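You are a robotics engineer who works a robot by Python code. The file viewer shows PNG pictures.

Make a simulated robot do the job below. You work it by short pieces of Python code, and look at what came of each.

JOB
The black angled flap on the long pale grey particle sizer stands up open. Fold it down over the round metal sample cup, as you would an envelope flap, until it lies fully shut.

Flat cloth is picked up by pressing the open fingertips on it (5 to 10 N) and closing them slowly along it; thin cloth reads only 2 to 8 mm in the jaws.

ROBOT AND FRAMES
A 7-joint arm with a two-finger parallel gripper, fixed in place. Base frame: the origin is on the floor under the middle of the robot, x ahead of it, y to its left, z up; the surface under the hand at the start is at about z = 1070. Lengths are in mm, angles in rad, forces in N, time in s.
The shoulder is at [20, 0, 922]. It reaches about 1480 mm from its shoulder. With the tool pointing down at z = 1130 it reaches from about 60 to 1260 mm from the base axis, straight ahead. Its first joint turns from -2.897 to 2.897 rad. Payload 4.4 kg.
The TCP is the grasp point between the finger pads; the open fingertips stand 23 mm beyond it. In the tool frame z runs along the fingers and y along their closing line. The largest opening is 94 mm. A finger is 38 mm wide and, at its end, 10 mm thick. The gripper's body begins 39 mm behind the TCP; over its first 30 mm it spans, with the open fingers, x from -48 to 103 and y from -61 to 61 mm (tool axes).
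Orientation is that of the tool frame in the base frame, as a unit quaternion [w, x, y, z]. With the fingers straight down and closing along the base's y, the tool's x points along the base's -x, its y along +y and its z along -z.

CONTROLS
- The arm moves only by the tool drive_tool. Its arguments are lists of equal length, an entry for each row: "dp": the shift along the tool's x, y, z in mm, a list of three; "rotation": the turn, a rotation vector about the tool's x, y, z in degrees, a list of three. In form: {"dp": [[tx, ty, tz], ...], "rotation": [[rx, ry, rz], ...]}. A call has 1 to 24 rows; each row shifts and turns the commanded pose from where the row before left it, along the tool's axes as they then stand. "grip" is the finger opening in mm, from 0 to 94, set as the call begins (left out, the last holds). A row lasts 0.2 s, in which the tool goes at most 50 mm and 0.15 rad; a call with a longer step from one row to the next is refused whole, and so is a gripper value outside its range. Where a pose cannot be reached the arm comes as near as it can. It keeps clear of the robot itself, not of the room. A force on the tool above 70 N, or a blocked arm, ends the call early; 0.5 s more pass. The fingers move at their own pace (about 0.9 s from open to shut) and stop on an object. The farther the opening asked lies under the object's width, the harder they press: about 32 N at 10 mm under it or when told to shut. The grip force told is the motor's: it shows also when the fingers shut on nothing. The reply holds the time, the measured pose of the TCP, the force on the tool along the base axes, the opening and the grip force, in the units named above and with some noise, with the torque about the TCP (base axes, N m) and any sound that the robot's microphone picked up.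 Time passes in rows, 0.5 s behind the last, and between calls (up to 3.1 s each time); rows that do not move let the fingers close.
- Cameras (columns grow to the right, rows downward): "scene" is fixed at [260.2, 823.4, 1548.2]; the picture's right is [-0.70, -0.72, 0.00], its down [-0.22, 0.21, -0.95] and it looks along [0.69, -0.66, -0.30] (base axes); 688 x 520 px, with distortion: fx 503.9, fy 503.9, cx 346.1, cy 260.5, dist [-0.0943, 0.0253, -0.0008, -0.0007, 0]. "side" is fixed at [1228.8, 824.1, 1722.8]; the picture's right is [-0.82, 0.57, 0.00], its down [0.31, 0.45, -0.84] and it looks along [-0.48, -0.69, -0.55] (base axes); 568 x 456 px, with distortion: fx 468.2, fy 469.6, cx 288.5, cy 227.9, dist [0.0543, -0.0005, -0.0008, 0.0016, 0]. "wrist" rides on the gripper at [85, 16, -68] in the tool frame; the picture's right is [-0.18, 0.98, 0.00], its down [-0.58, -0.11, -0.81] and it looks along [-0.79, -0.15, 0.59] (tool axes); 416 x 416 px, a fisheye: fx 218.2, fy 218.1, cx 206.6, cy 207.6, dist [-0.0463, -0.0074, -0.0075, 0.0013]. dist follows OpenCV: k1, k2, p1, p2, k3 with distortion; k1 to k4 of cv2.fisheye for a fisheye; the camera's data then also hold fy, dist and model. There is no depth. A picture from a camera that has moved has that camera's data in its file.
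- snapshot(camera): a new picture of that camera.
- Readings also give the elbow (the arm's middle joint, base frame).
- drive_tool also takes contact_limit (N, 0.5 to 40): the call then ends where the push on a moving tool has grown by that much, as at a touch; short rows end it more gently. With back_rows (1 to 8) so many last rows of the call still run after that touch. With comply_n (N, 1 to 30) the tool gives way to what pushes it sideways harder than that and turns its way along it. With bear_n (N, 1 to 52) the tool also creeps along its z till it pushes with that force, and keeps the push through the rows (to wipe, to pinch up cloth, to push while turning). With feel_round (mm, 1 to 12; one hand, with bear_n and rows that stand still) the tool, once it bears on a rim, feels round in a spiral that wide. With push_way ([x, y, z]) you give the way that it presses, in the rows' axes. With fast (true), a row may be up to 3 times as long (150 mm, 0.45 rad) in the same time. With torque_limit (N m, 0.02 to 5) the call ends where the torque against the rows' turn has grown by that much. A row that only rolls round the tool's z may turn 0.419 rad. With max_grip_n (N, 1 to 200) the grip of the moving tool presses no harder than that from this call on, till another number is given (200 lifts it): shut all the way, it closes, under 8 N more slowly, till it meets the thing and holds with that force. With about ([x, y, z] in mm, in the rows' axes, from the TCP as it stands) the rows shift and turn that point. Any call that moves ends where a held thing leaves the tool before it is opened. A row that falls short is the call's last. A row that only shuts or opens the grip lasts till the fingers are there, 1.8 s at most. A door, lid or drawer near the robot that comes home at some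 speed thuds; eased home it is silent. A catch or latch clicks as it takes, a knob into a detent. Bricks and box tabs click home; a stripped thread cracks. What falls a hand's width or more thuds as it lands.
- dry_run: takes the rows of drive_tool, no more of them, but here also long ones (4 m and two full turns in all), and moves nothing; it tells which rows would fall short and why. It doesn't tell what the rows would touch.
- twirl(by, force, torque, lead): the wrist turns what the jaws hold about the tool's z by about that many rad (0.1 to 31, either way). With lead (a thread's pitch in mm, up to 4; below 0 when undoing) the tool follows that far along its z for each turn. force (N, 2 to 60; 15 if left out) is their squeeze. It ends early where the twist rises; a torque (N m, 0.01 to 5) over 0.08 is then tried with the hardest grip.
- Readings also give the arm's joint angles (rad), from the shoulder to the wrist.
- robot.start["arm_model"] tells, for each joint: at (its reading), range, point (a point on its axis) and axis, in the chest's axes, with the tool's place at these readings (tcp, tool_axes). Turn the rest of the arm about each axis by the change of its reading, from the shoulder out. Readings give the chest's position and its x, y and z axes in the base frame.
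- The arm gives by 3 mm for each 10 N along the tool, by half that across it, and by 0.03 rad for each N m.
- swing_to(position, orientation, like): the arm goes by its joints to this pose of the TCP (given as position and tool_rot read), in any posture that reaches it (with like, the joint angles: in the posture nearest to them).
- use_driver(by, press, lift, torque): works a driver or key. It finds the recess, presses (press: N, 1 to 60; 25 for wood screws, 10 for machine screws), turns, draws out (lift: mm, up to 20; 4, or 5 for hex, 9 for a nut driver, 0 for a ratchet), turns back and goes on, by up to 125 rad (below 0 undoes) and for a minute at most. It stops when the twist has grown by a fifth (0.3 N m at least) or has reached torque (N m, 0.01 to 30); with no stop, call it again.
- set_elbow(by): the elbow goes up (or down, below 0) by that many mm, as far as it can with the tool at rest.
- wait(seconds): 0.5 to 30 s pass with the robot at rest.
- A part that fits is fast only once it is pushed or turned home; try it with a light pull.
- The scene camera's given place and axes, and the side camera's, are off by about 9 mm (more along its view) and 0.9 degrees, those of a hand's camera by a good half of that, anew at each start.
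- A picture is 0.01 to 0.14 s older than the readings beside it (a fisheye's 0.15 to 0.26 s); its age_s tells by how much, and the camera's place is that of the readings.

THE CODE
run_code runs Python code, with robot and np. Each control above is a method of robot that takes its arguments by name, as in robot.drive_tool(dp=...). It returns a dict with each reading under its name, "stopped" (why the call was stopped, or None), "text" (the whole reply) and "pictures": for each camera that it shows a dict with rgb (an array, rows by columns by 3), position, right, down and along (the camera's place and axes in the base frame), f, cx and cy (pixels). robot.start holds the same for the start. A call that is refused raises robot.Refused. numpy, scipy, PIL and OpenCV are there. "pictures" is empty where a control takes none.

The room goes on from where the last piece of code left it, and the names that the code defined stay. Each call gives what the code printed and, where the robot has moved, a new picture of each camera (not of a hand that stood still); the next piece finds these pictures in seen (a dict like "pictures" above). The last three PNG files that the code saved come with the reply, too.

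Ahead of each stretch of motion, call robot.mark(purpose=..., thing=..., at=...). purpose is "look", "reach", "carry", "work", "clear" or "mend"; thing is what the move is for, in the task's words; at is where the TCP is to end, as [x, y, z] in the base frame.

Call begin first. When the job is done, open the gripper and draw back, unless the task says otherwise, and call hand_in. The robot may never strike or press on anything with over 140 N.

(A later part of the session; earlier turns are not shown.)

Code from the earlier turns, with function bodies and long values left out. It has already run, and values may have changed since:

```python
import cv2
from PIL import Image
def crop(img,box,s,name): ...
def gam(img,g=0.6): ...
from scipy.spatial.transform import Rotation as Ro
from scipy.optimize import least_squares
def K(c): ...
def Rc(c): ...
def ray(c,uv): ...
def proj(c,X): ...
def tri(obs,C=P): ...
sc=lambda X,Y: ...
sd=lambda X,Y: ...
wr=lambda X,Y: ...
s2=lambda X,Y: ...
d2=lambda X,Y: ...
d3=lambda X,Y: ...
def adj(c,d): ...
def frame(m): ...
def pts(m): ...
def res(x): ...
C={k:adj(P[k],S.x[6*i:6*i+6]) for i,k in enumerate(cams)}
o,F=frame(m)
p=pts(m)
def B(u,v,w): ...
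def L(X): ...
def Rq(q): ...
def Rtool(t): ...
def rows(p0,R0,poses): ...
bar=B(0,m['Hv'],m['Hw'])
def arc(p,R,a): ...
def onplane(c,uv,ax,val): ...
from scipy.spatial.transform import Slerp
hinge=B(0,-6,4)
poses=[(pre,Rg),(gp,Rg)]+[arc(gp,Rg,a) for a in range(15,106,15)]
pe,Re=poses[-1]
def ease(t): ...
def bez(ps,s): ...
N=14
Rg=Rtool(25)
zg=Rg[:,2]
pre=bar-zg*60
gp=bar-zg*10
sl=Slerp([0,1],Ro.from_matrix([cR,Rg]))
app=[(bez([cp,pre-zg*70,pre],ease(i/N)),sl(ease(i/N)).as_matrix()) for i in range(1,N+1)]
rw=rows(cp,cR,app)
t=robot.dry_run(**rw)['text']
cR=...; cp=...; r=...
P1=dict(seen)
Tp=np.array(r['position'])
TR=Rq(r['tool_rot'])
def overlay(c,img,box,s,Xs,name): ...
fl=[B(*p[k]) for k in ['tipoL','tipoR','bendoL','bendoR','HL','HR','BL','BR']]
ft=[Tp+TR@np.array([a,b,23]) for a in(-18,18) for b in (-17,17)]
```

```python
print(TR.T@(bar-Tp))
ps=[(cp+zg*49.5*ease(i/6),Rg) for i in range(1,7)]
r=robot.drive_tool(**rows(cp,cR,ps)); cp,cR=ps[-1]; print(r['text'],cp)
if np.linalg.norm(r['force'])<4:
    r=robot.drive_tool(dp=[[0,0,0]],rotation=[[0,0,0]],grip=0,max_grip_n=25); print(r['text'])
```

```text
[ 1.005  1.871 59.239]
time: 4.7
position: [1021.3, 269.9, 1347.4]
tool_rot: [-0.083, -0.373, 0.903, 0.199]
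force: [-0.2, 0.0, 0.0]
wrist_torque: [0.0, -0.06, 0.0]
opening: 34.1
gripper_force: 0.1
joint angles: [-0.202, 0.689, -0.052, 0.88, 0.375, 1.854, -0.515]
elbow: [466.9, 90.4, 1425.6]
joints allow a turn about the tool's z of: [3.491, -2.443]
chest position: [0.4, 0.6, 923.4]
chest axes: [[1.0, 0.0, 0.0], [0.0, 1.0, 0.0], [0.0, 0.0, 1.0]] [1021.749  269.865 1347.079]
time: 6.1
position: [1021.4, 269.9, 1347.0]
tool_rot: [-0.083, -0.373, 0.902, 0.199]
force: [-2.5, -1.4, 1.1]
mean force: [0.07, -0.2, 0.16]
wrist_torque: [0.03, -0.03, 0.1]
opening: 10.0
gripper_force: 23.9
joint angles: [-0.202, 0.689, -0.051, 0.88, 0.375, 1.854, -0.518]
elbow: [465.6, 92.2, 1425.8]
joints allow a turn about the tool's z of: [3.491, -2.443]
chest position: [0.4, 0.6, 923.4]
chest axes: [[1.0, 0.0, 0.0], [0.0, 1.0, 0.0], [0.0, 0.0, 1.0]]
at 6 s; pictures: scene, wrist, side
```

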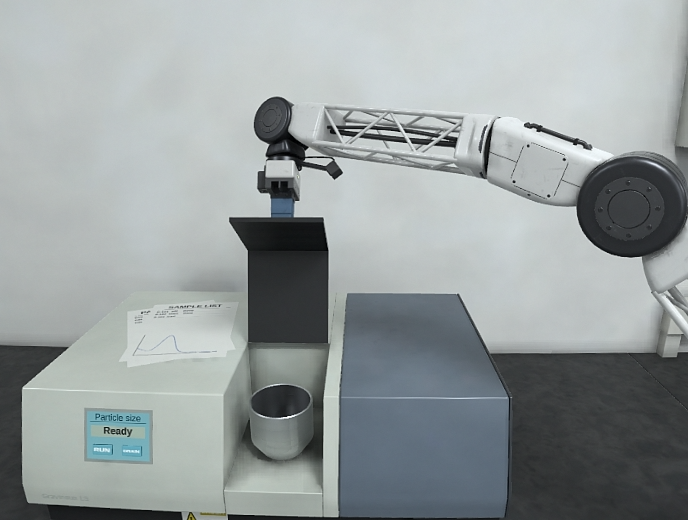

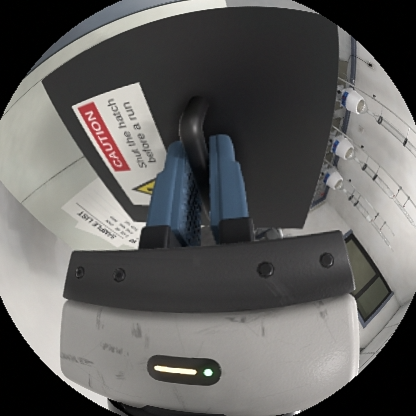

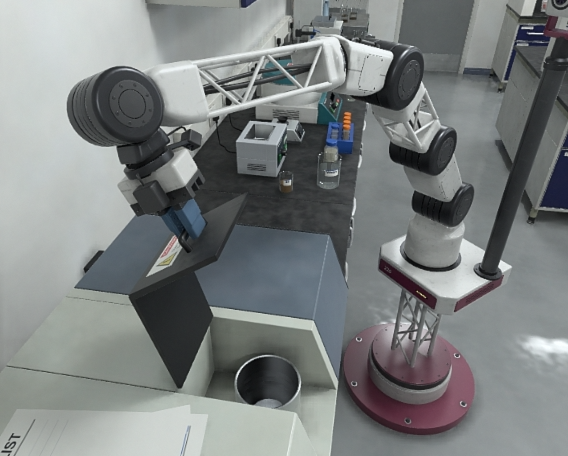

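```python
g0,G0=cp.copy(),cR.copy()
robot.mark(purpose='work',thing='black angled flap',at=arc(g0,G0,105)[0].tolist())
ang=0
def fold(a1,n,**kw):
    global cp,cR,ang,r
    ps=[arc(g0,G0,ang+(a1-ang)*ease(i/n)) for i in range(1,n+1)]
    r=robot.drive_tool(**rows(cp,cR,ps),**kw); cp,cR=ps[-1]; ang=a1
    print(r['text']); print('cmd',cp,'f tool',cR.T@r['force'],'err tool',cR.T@(r['position']-cp))
fold(45,12)
if r['stopped'] is None and np.linalg.norm(r['force'])<12 and r['opening']>7:
    fold(92,13)
```

```text
time: 8.8
position: [887.5, 402.5, 1256.4]
tool_rot: [0.069, -0.377, 0.91, -0.16]
force: [4.7, -2.8, 0.2]
wrist_torque: [0.18, -0.3, 0.01]
opening: 10.0
gripper_force: 24.1
joint angles: [-0.496, 0.367, 0.103, 1.33, -0.351, 1.251, -0.195]
elbow: [300.9, 150.7, 1516.4]
joints allow a turn about the tool's z of: [3.142, -2.793]
chest position: [0.5, 0.6, 923.4]
chest axes: [[1.0, 0.0, -0.0001], [0.0, 1.0, 0.0], [0.0001, 0.0, 1.0]]
cmd [ 886.707  404.98  1258.686] f tool [-1.345 -5.052  1.626] err tool [ 1.192 -1.394  2.94 ]
time: 11.8
position: [838.7, 453.6, 1051.5]
tool_rot: [0.213, -0.32, 0.769, -0.51]
force: [9.2, -5.9, -0.2]
wrist_torque: [0.1, -0.21, 0.21]
opening: 10.0
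gripper_force: 24.3
joint angles: [-0.679, 0.407, 0.267, 1.564, -1.309, 1.246, 0.602]
elbow: [319.6, 242.7, 1467.4]
joints allow a turn about the tool's z of: [2.443, -3.491]
chest position: [0.5, 0.5, 923.4]
chest axes: [[1.0, 0.0, -0.0001], [0.0, 1.0, 0.0], [0.0001, 0.0, 1.0]]
cmd [ 835.796  455.918 1051.521] f tool [-2.336 -3.988  9.906] err tool [-0.415 -1.423  3.407]
at 12 s; pictures: scene, wrist, side
```

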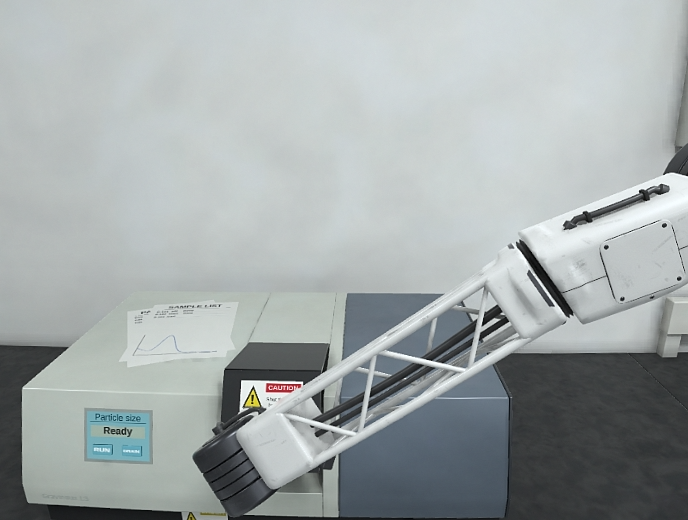

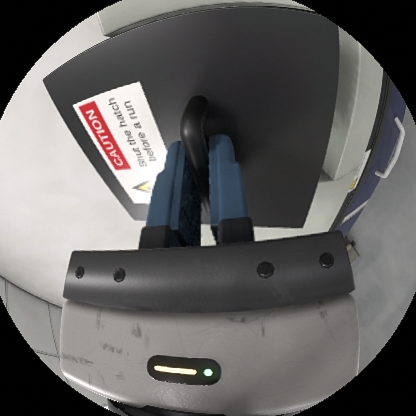

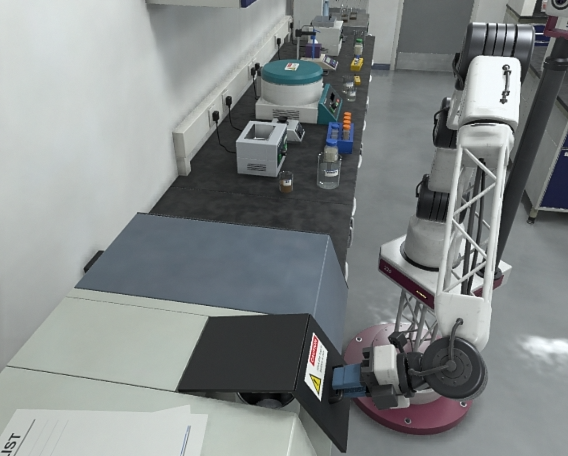

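```python
corr=np.array([2.9,-2.1,0.2])
angs=[93.5,95,96.5,98,99.3,100.5,101.5,102.3,103,103.6,104.2,104.7,105.2,105.7,106.2,106.7,107.2]
ps=[]
for i,a in enumerate(angs):
    q,Rr=arc(g0,G0,a); ps.append((q+corr*min(1,(i+1)/4),Rr))
r=robot.drive_tool(**rows(cp,cR,ps),contact_limit=7); print(r['text'])
Tp=np.array(r['position']);TR=Rq(r['tool_rot'])
def pol(X): d=F.T@(X-hinge); return np.hypot(d[1],d[2]),np.degrees(np.arctan2(d[2],d[1]))
print(pol(g0),pol(Tp),pol(g0)[1]-pol(Tp)[1],TR.T@r['force'])
```

```text
time: 13.8
position: [841.6, 451.4, 1025.4]
tool_rot: [0.229, -0.31, 0.743, -0.547]
force: [1.2, -0.2, 0.0]
wrist_torque: [-0.03, 0.06, -0.11]
opening: 10.0
gripper_force: 24.2
joint angles: [-0.682, 0.428, 0.295, 1.566, -1.408, 1.295, 0.681]
elbow: [332.6, 251.3, 1452.7]
joints allow a turn about the tool's z of: [2.269, -3.665]
chest position: [0.4, 0.6, 923.4]
chest axes: [[1.0, 0.0, 0.0], [0.0, 1.0, 0.0], [0.0, 0.0, 1.0]]
stopped in row 5: the force on the tool changed by as much as was asked; the commanded pose now lies on the row's line, as far along as the tool got
(np.float64(275.0178237811955), np.float64(87.66925131766547)) (np.float64(271.0206790263735), np.float64(-9.962773307181866)) 97.63202462484733 [-0.701 -0.294  0.95 ]
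at 14 s; pictures: scene, wrist, side
```

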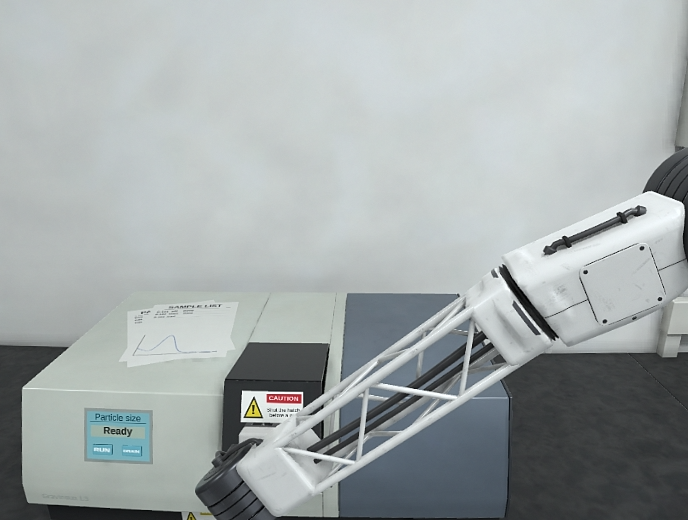

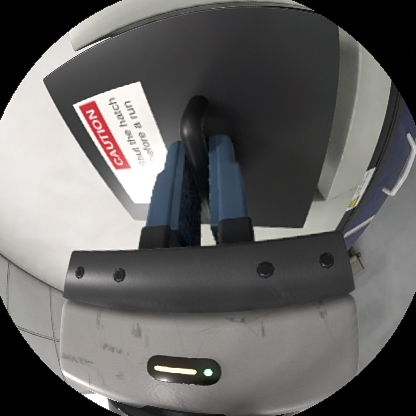

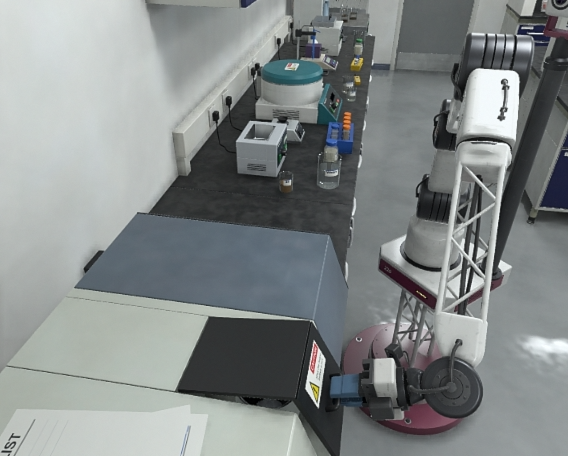

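```python
cp,cR=Tp.copy(),TR.copy()
das=[1,2,3,4,4.8,5.5,6.1,6.6,7.1,7.6,8.1,8.6,9.1,9.6,10.1]
ps=[arc(cp,cR,a) for a in das]
r=robot.drive_tool(**rows(cp,cR,ps),contact_limit=8); print(r['text'])
Tp=np.array(r['position']);TR=Rq(r['tool_rot'])
print(pol(Tp),pol(g0)[1]-pol(Tp)[1],TR.T@r['force'])
s=robot.snapshot(camera='side')['pictures']['side']
crop(gam(s['rgb']),(160,290,400,456),4,'a.png')
s=robot.snapshot(camera='scene')['pictures']['scene']
crop(gam(s['rgb']),(190,320,370,520),4,'b.png')
```

```text
time: 14.9
position: [840.9, 450.7, 1019.8]
tool_rot: [0.232, -0.307, 0.737, -0.556]
force: [0.7, -0.2, 0.6]
wrist_torque: [0.01, 0.07, 0.12]
opening: 10.0
gripper_force: 24.6
joint angles: [-0.682, 0.433, 0.302, 1.566, -1.431, 1.309, 0.696]
elbow: [331.3, 255.4, 1446.7]
joints allow a turn about the tool's z of: [2.269, -3.665]
chest position: [0.4, 0.6, 923.4]
chest axes: [[1.0, 0.0, 0.0], [0.0, 1.0, 0.0], [0.0, 0.0, 1.0]]
stopped in row 3: the force on the tool changed by as much as was asked; the commanded pose now lies on the row's line, as far along as the tool got
(np.float64(272.04518233000744), np.float64(-11.124500410563288)) 98.79375172822876 [-0.351 -0.752  0.449]
at 15 s; pictures: scene, wrist, side, a.png, b.png
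```

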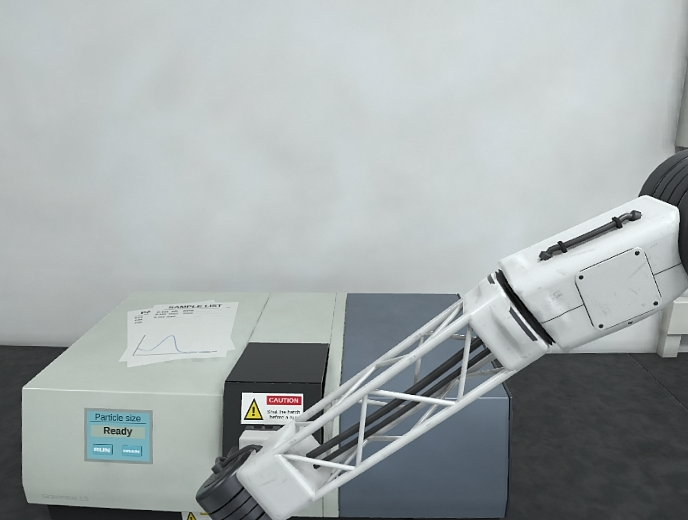

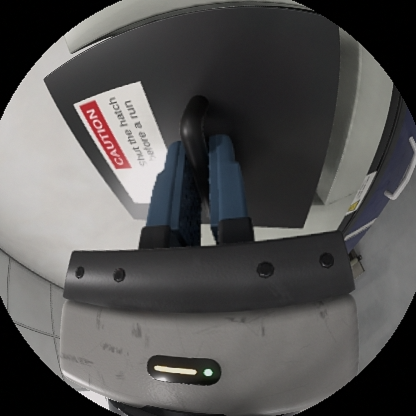

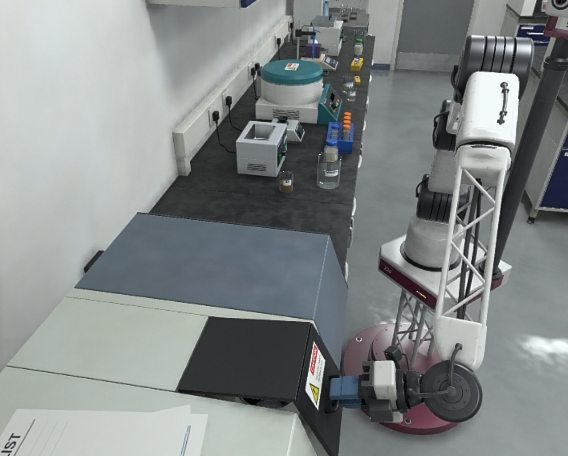

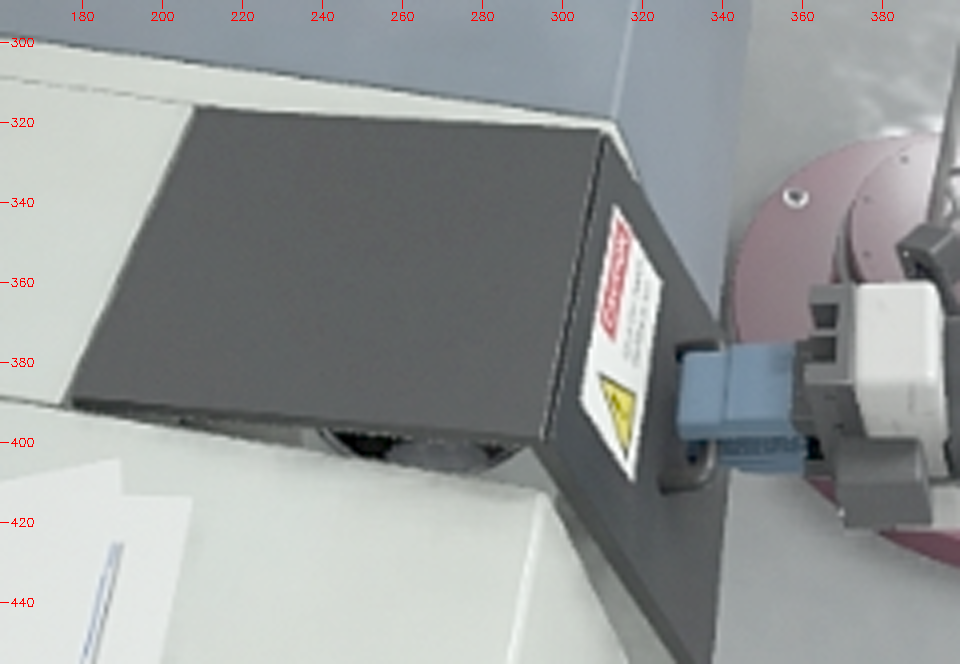

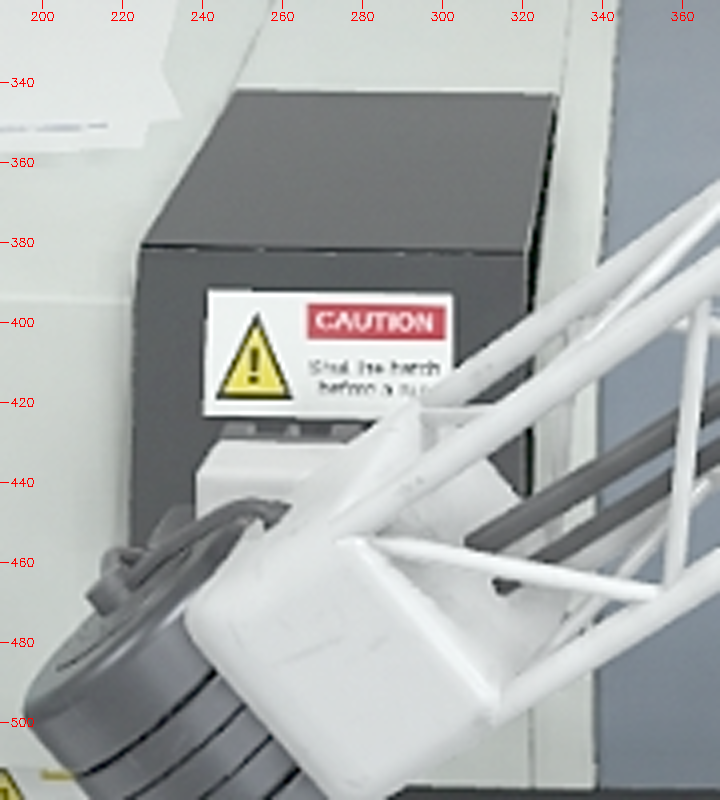

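```python
rim_sc=[sc(200,815),sc(215,778),sc(270,745),sc(340,736),sc(410,752),sc(447,797),sc(420,845),sc(360,870),sc(295,875),sc(230,857)]
rim_sd=[sd(500,835),sd(535,765),sd(630,720),sd(720,750),sd(762,830),sd(735,895),sd(520,890)]
def rr(x):
    out=[]
    for c,l in(('scene',rim_sc),('side',rim_sd)):
        for uv in l:
            q=onplane(C[c],uv,2,x[2]); out.append(np.hypot(q[0]-x[0],q[1]-x[1])-x[3])
    return out
s_=least_squares(rr,[0,100,-40,55]);print('cup rim u,v,w,r',s_.x,np.round(s_.fun,1))
for a in (98.8,102,105):
    print(a,{k:L(arc(B(*p[k]),G0,a)[0]+corr).round(1) for k in('bendoL','bendiL','tipiL','tipoL')})
e=lambda X,Y:np.array([160+X/4-.5,290+Y/4-.5]); f_=lambda X,Y:np.array([190+X/4-.5,320+Y/4-.5])
for n_,ob in dict(bL=dict(side=e(545,437),scene=f_(142,245)),bR=dict(side=e(604,130),scene=f_(528,252)),hL=dict(side=e(70,397),scene=f_(236,89)),hR=dict(side=e(196,106),scene=f_(554,95))).items():
    X,er=tri(ob,C);print(n_,L(X),er)
crop(gam(seen['wrist']['rgb']),(20,0,416,260),3,'a.png')
```

```text
cup rim u,v,w,r [ -0.788 124.301 -51.749  58.443] [-0.9 -0.1  1.3  0.3 -0.8 -0.4  0.9  0.4  0.  -0.4  0.8 -1.9  1.  -0.5
  0.2 -0.1  0.2]
98.8 {'bendoL': array([ 83.5, 188.7,  25. ]), 'bendiL': array([ 83.5, 181.3,  19.3]), 'tipiL': array([  83.5,  252. , -120.6]), 'tipoL': array([  83.5,  259.9, -120.3])}
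102 {'bendoL': array([ 83.5, 189.6,  13.9]), 'bendiL': array([ 83.5, 181.8,   8.7]), 'tipiL': array([  83.5,  244.7, -135.1]), 'tipoL': array([  83.5,  252.5, -135.2])}
105 {'bendoL': array([ 83.5, 189.8,   3.4]), 'bendiL': array([ 83.5, 181.8,  -1.4]), 'tipiL': array([  83.5,  237. , -148.2]), 'tipoL': array([  83.5,  244.8, -148.7])}
bL [ 82.207 187.518  25.764] {'side': array([0., 0.]), 'scene': array([ 0., -0.])}
bR [-83.896 187.769  25.368] {'side': array([-0.1, -0.4]), 'scene': array([-0.3,  0.3])}
hL [83.414 -7.358  3.084] {'side': array([0.1, 0.3]), 'scene': array([ 0.2, -0.2])}
hR [-83.674  -9.177   1.548] {'side': array([0.1, 0.4]), 'scene': array([ 0.2, -0.3])}
at 15 s; pictures: a.png
```

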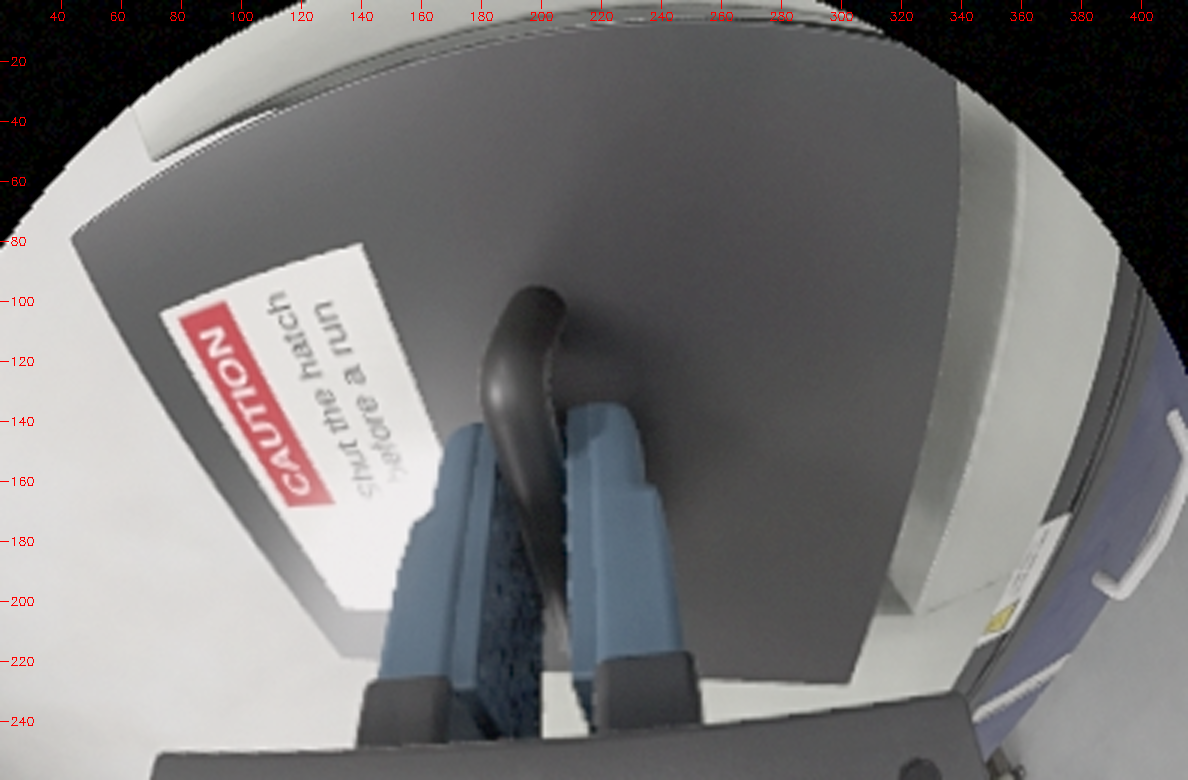

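```python
cp,cR=Tp.copy(),TR.copy()
das=np.cumsum([.25,.45,.6,.65,.65,.65,.6,.55,.5,.45,.4,.3,.25,.25,.25,.2,.2,.2])
print(das[-1])
ps=[arc(cp,cR,a) for a in das]
r=robot.drive_tool(**rows(cp,cR,ps),contact_limit=16); print(r['text'])
Tp=np.array(r['position']);TR=Rq(r['tool_rot'])
print(pol(Tp),pol(g0)[1]-pol(Tp)[1],TR.T@r['force'])
s=robot.snapshot(camera='side')['pictures']['side']
crop(gam(s['rgb']),(160,290,400,456),4,'a.png')
s=robot.snapshot(camera='scene')['pictures']['scene']
crop(gam(s['rgb']),(190,320,370,520),4,'b.png')
```

```text
7.4
time: 18.6
position: [847.9, 445.8, 989.5]
tool_rot: [0.252, -0.29, 0.696, -0.606]
force: [0.7, -0.3, 2.7]
wrist_torque: [-0.05, -0.03, -0.4]
opening: 10.0
gripper_force: 23.5
joint angles: [-0.681, 0.469, 0.335, 1.559, -1.55, 1.395, 0.784]
elbow: [354.4, 272.6, 1423.7]
joints allow a turn about the tool's z of: [2.269, -3.665]
chest position: [0.4, 0.6, 923.4]
chest axes: [[1.0, 0.0, 0.0], [0.0, 1.0, 0.0], [0.0, 0.0, 1.0]]
(np.float64(271.4521014938478), np.float64(-17.757262206009187)) 105.42651352367466 [-0.278 -2.772  0.329]
at 19 s; pictures: scene, wrist, side, a.png, b.png
```

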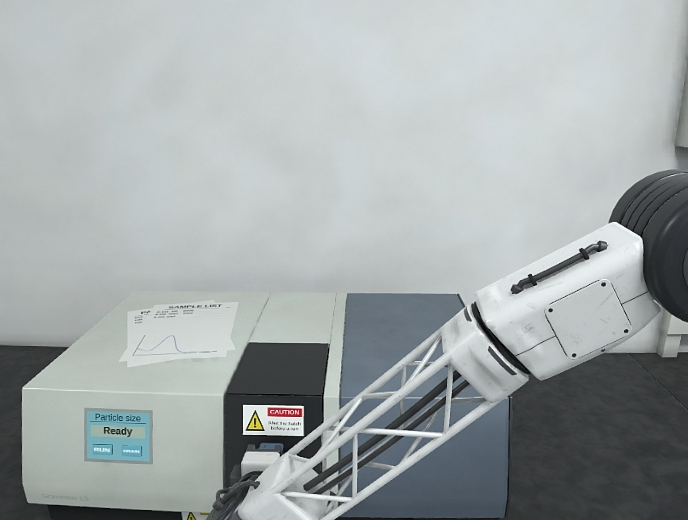

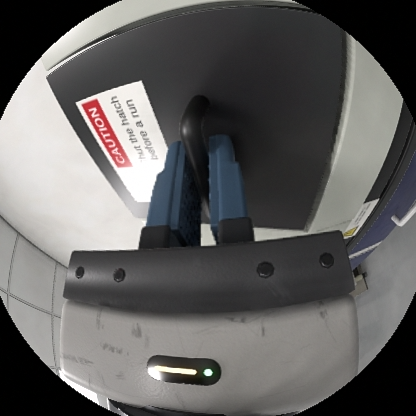

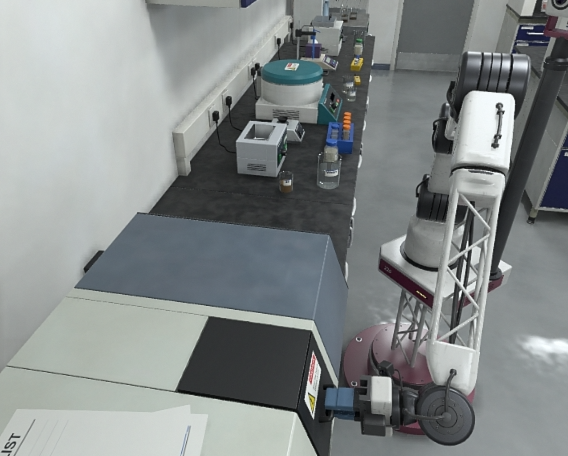

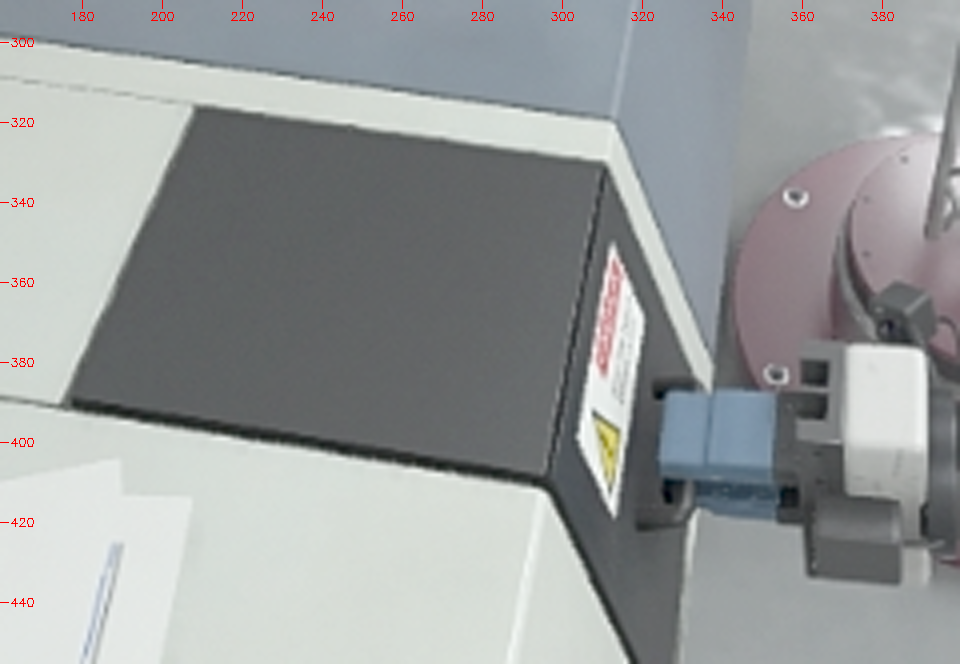

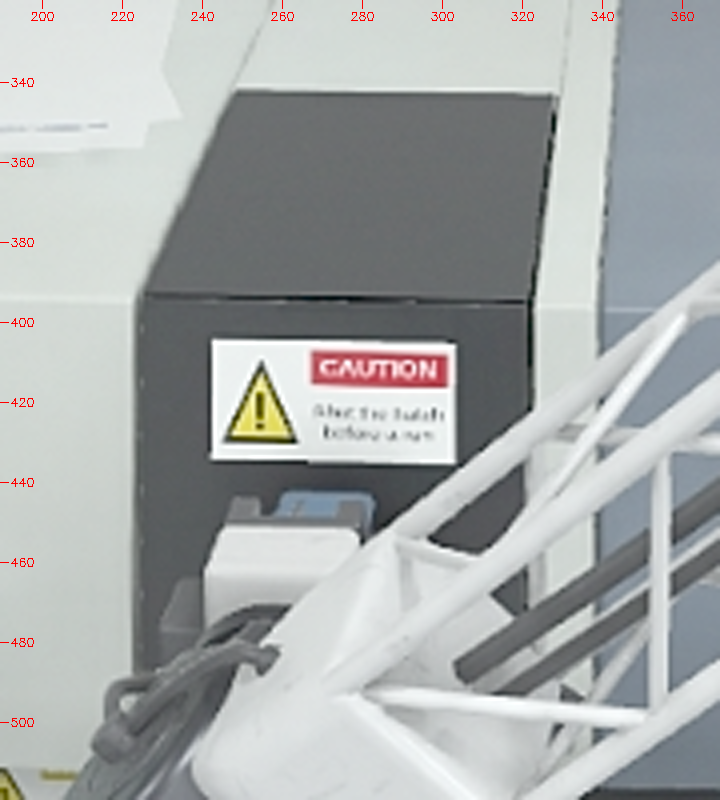

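```python
cp,cR=ps[-1]
ps=[arc(cp,cR,a) for a in (.15,.3,.42)]
r=robot.drive_tool(**rows(cp,cR,ps),contact_limit=16); print(r['text']); cp,cR=ps[-1]
Tp=np.array(r['position']);TR=Rq(r['tool_rot'])
print(pol(Tp),pol(g0)[1]-pol(Tp)[1],TR.T@r['force'],TR.T@(Tp-cp))
s=robot.snapshot(camera='side')['pictures']['side']
crop(gam(s['rgb']),(160,290,400,456),4,'a.png')
s=robot.snapshot(camera='scene')['pictures']['scene']
crop(gam(s['rgb']),(190,320,370,520),4,'b.png')
```

```text
time: 19.5
position: [847.9, 445.8, 989.4]
tool_rot: [0.254, -0.288, 0.694, -0.609]
force: [-3.9, -0.1, 11.1]
wrist_torque: [-0.15, -0.03, -0.04]
opening: 10.0
gripper_force: 24.0
joint angles: [-0.681, 0.471, 0.337, 1.559, -1.559, 1.403, 0.787]
elbow: [356.1, 271.9, 1421.4]
joints allow a turn about the tool's z of: [2.269, -3.665]
chest position: [0.3, 0.6, 923.4]
chest axes: [[1.0, 0.0, 0.0001], [0.0, 1.0, 0.0], [-0.0001, 0.0, 1.0]]
(np.float64(271.48261669934294), np.float64(-17.777361484225395)) 105.44661280189086 [  2.801 -10.664  -4.107] [-1.501 -5.227 -1.896]
at 20 s; pictures: scene, wrist, side, a.png, b.png
```

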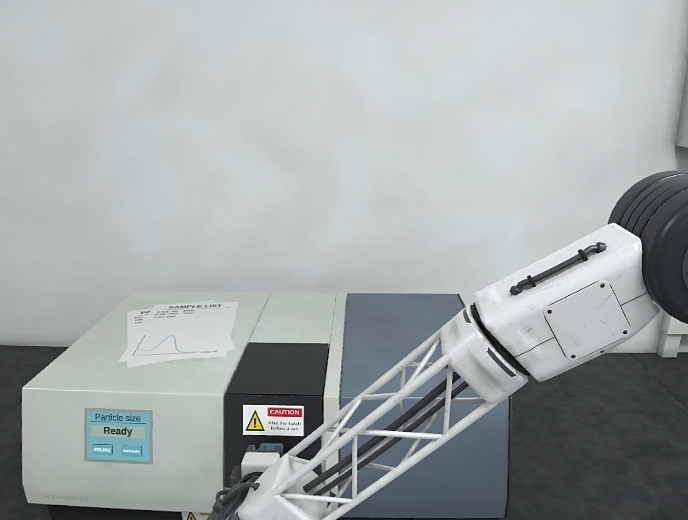

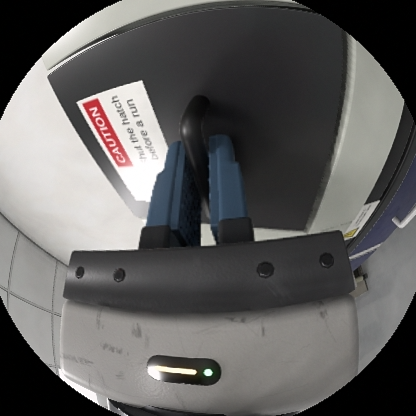

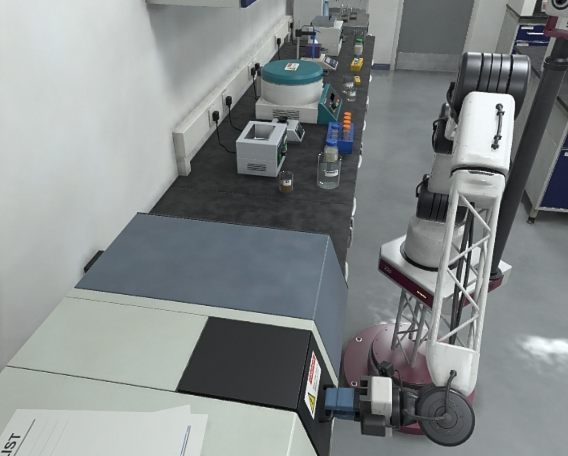

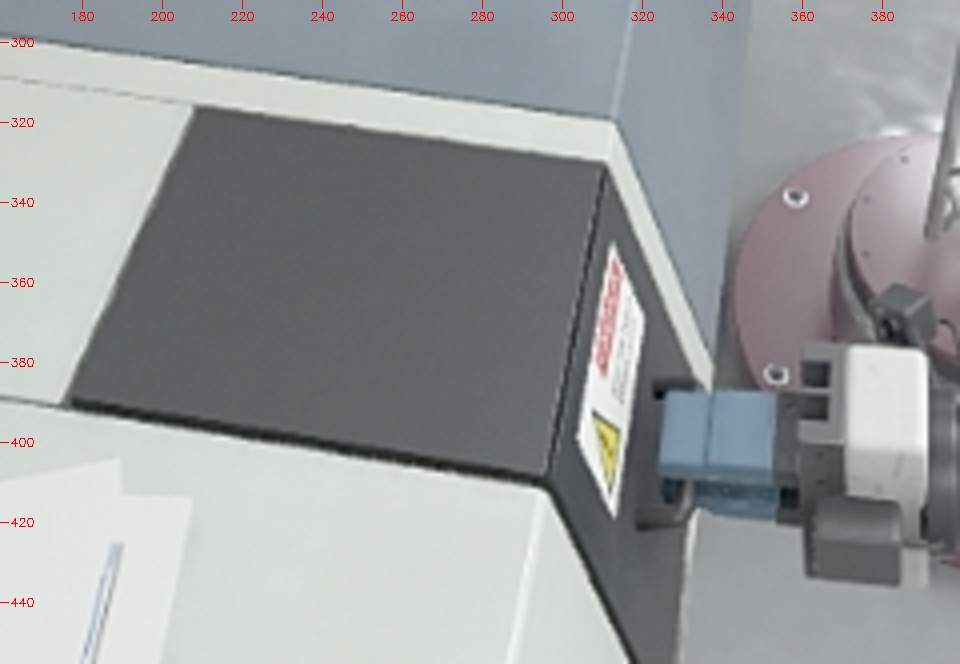

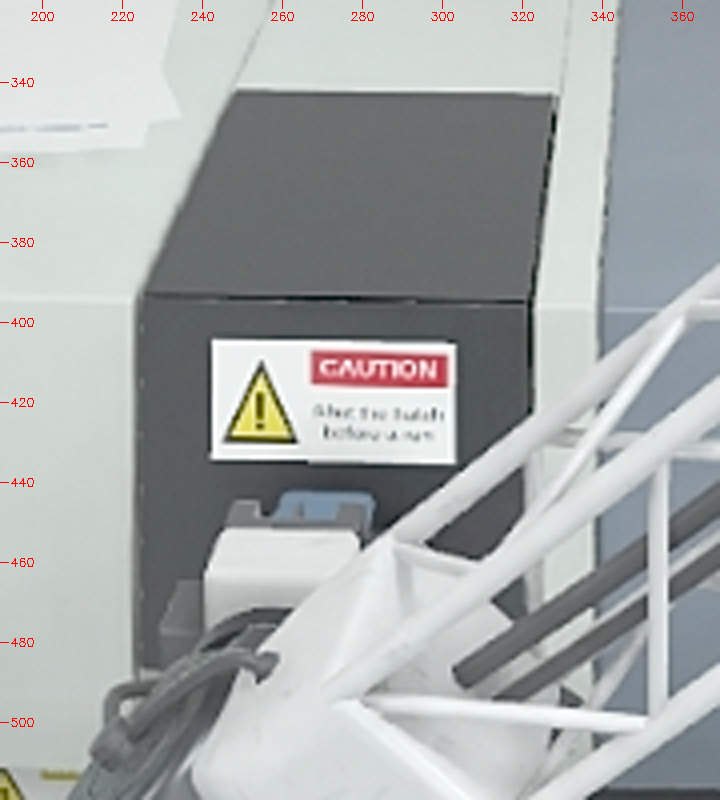

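```python
q0=cp+cR@np.array([0,-3,-2.5]); zz=cR[:,2]
end=q0-zz*115+np.array([0,0,60])
out=[(bez([q0,q0-zz*80,end],ease(i/8)),cR) for i in range(1,9)]
t=robot.dry_run(**rows(cp,cR,[(q0,cR)]+out))['text'];print(t)
if 'every row' in t:
    robot.mark(purpose='clear',thing='black angled flap',at=end.tolist())
    r=robot.drive_tool(**rows(cp,cR,[(cp+(q0-cp)*k,cR) for k in(.5,1)]),grip=40);cp=q0;print(r['text'])
    if r['opening']>28:
        r=robot.drive_tool(**rows(cp,cR,out),grip=94);cp=end;print(r['text'])
s=robot.snapshot(camera='side')['pictures']['side']
crop(gam(s['rgb']),(160,290,400,456),4,'a.png')
s=robot.snapshot(camera='scene')['pictures']['scene']
crop(gam(s['rgb']),(190,320,370,520),4,'b.png')
```

```text
every row is in reach
time: 20.2
position: [845.3, 445.1, 988.2]
tool_rot: [0.254, -0.288, 0.694, -0.609]
force: [-1.0, -0.6, -0.1]
wrist_torque: [-0.03, 0.03, 0.01]
opening: 40.0
gripper_force: 0.1
joint angles: [-0.681, 0.469, 0.337, 1.559, -1.557, 1.405, 0.787]
elbow: [354.0, 270.2, 1422.3]
joints allow a turn about the tool's z of: [2.269, -3.665]
chest position: [0.4, 0.6, 923.4]
chest axes: [[1.0, -0.0001, 0.0], [0.0001, 1.0, 0.0], [0.0, 0.0, 1.0]]
time: 22.2
position: [765.0, 526.5, 1063.8]
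tool_rot: [0.252, -0.287, 0.695, -0.61]
force: [0.2, -0.1, 0.1]
wrist_torque: [-0.02, 0.02, 0.0]
opening: 93.9
gripper_force: 0.0
joint angles: [-0.808, 0.408, 0.311, 1.562, -1.457, 1.506, 0.709]
elbow: [290.7, 285.2, 1453.8]
joints allow a turn about the tool's z of: [2.269, -3.665]
chest position: [0.4, 0.6, 923.4]
chest axes: [[1.0, 0.0, 0.0], [0.0, 1.0, 0.0], [0.0, 0.0, 1.0]]
at 22 s; pictures: scene, wrist, side, a.png, b.png
```

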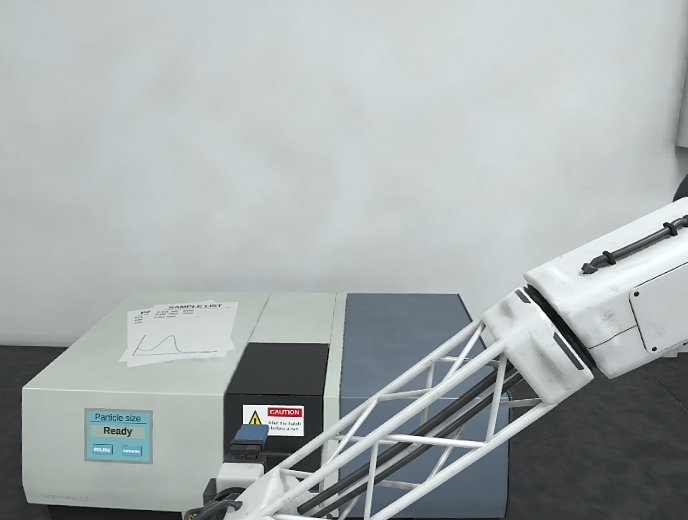

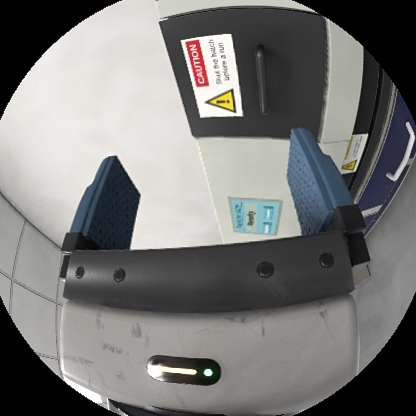

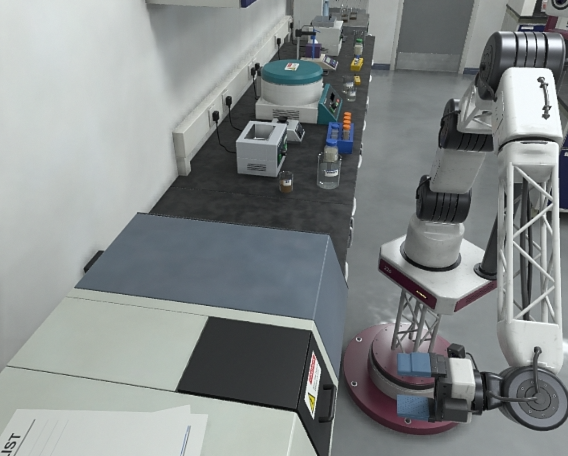

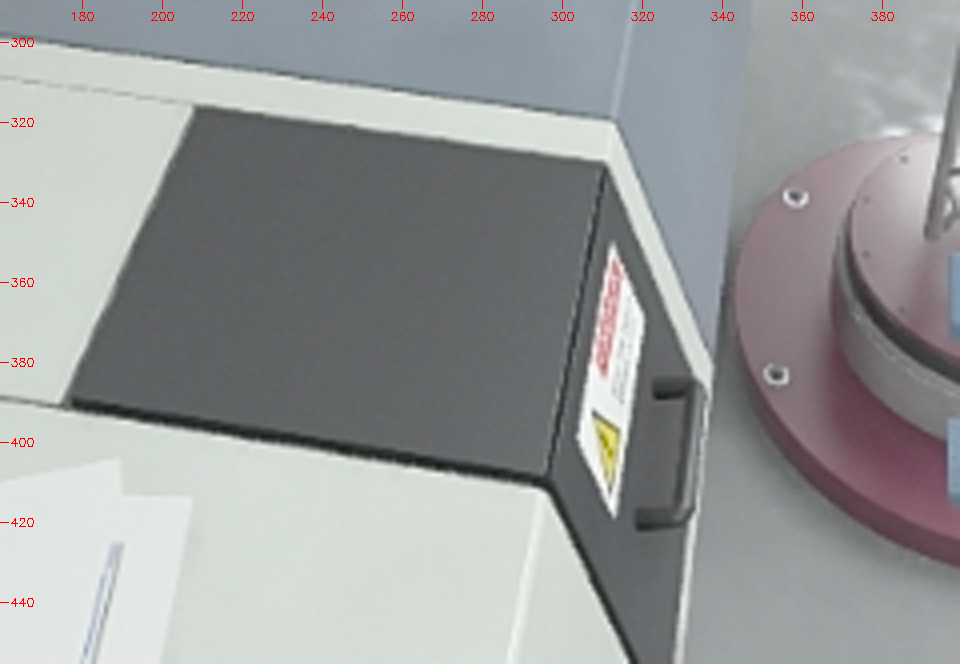

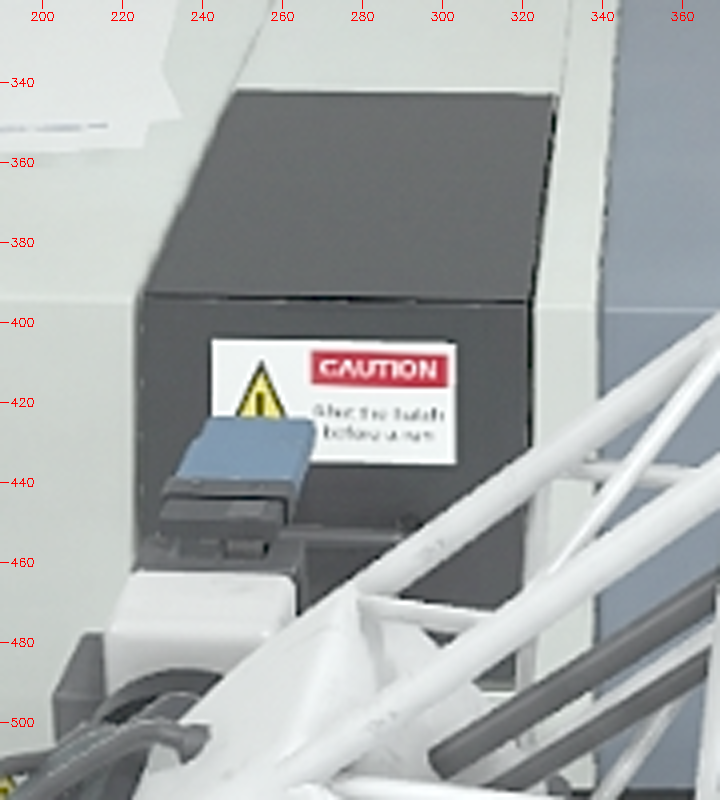

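Request:
hand_in()

```text
Handed in.
```

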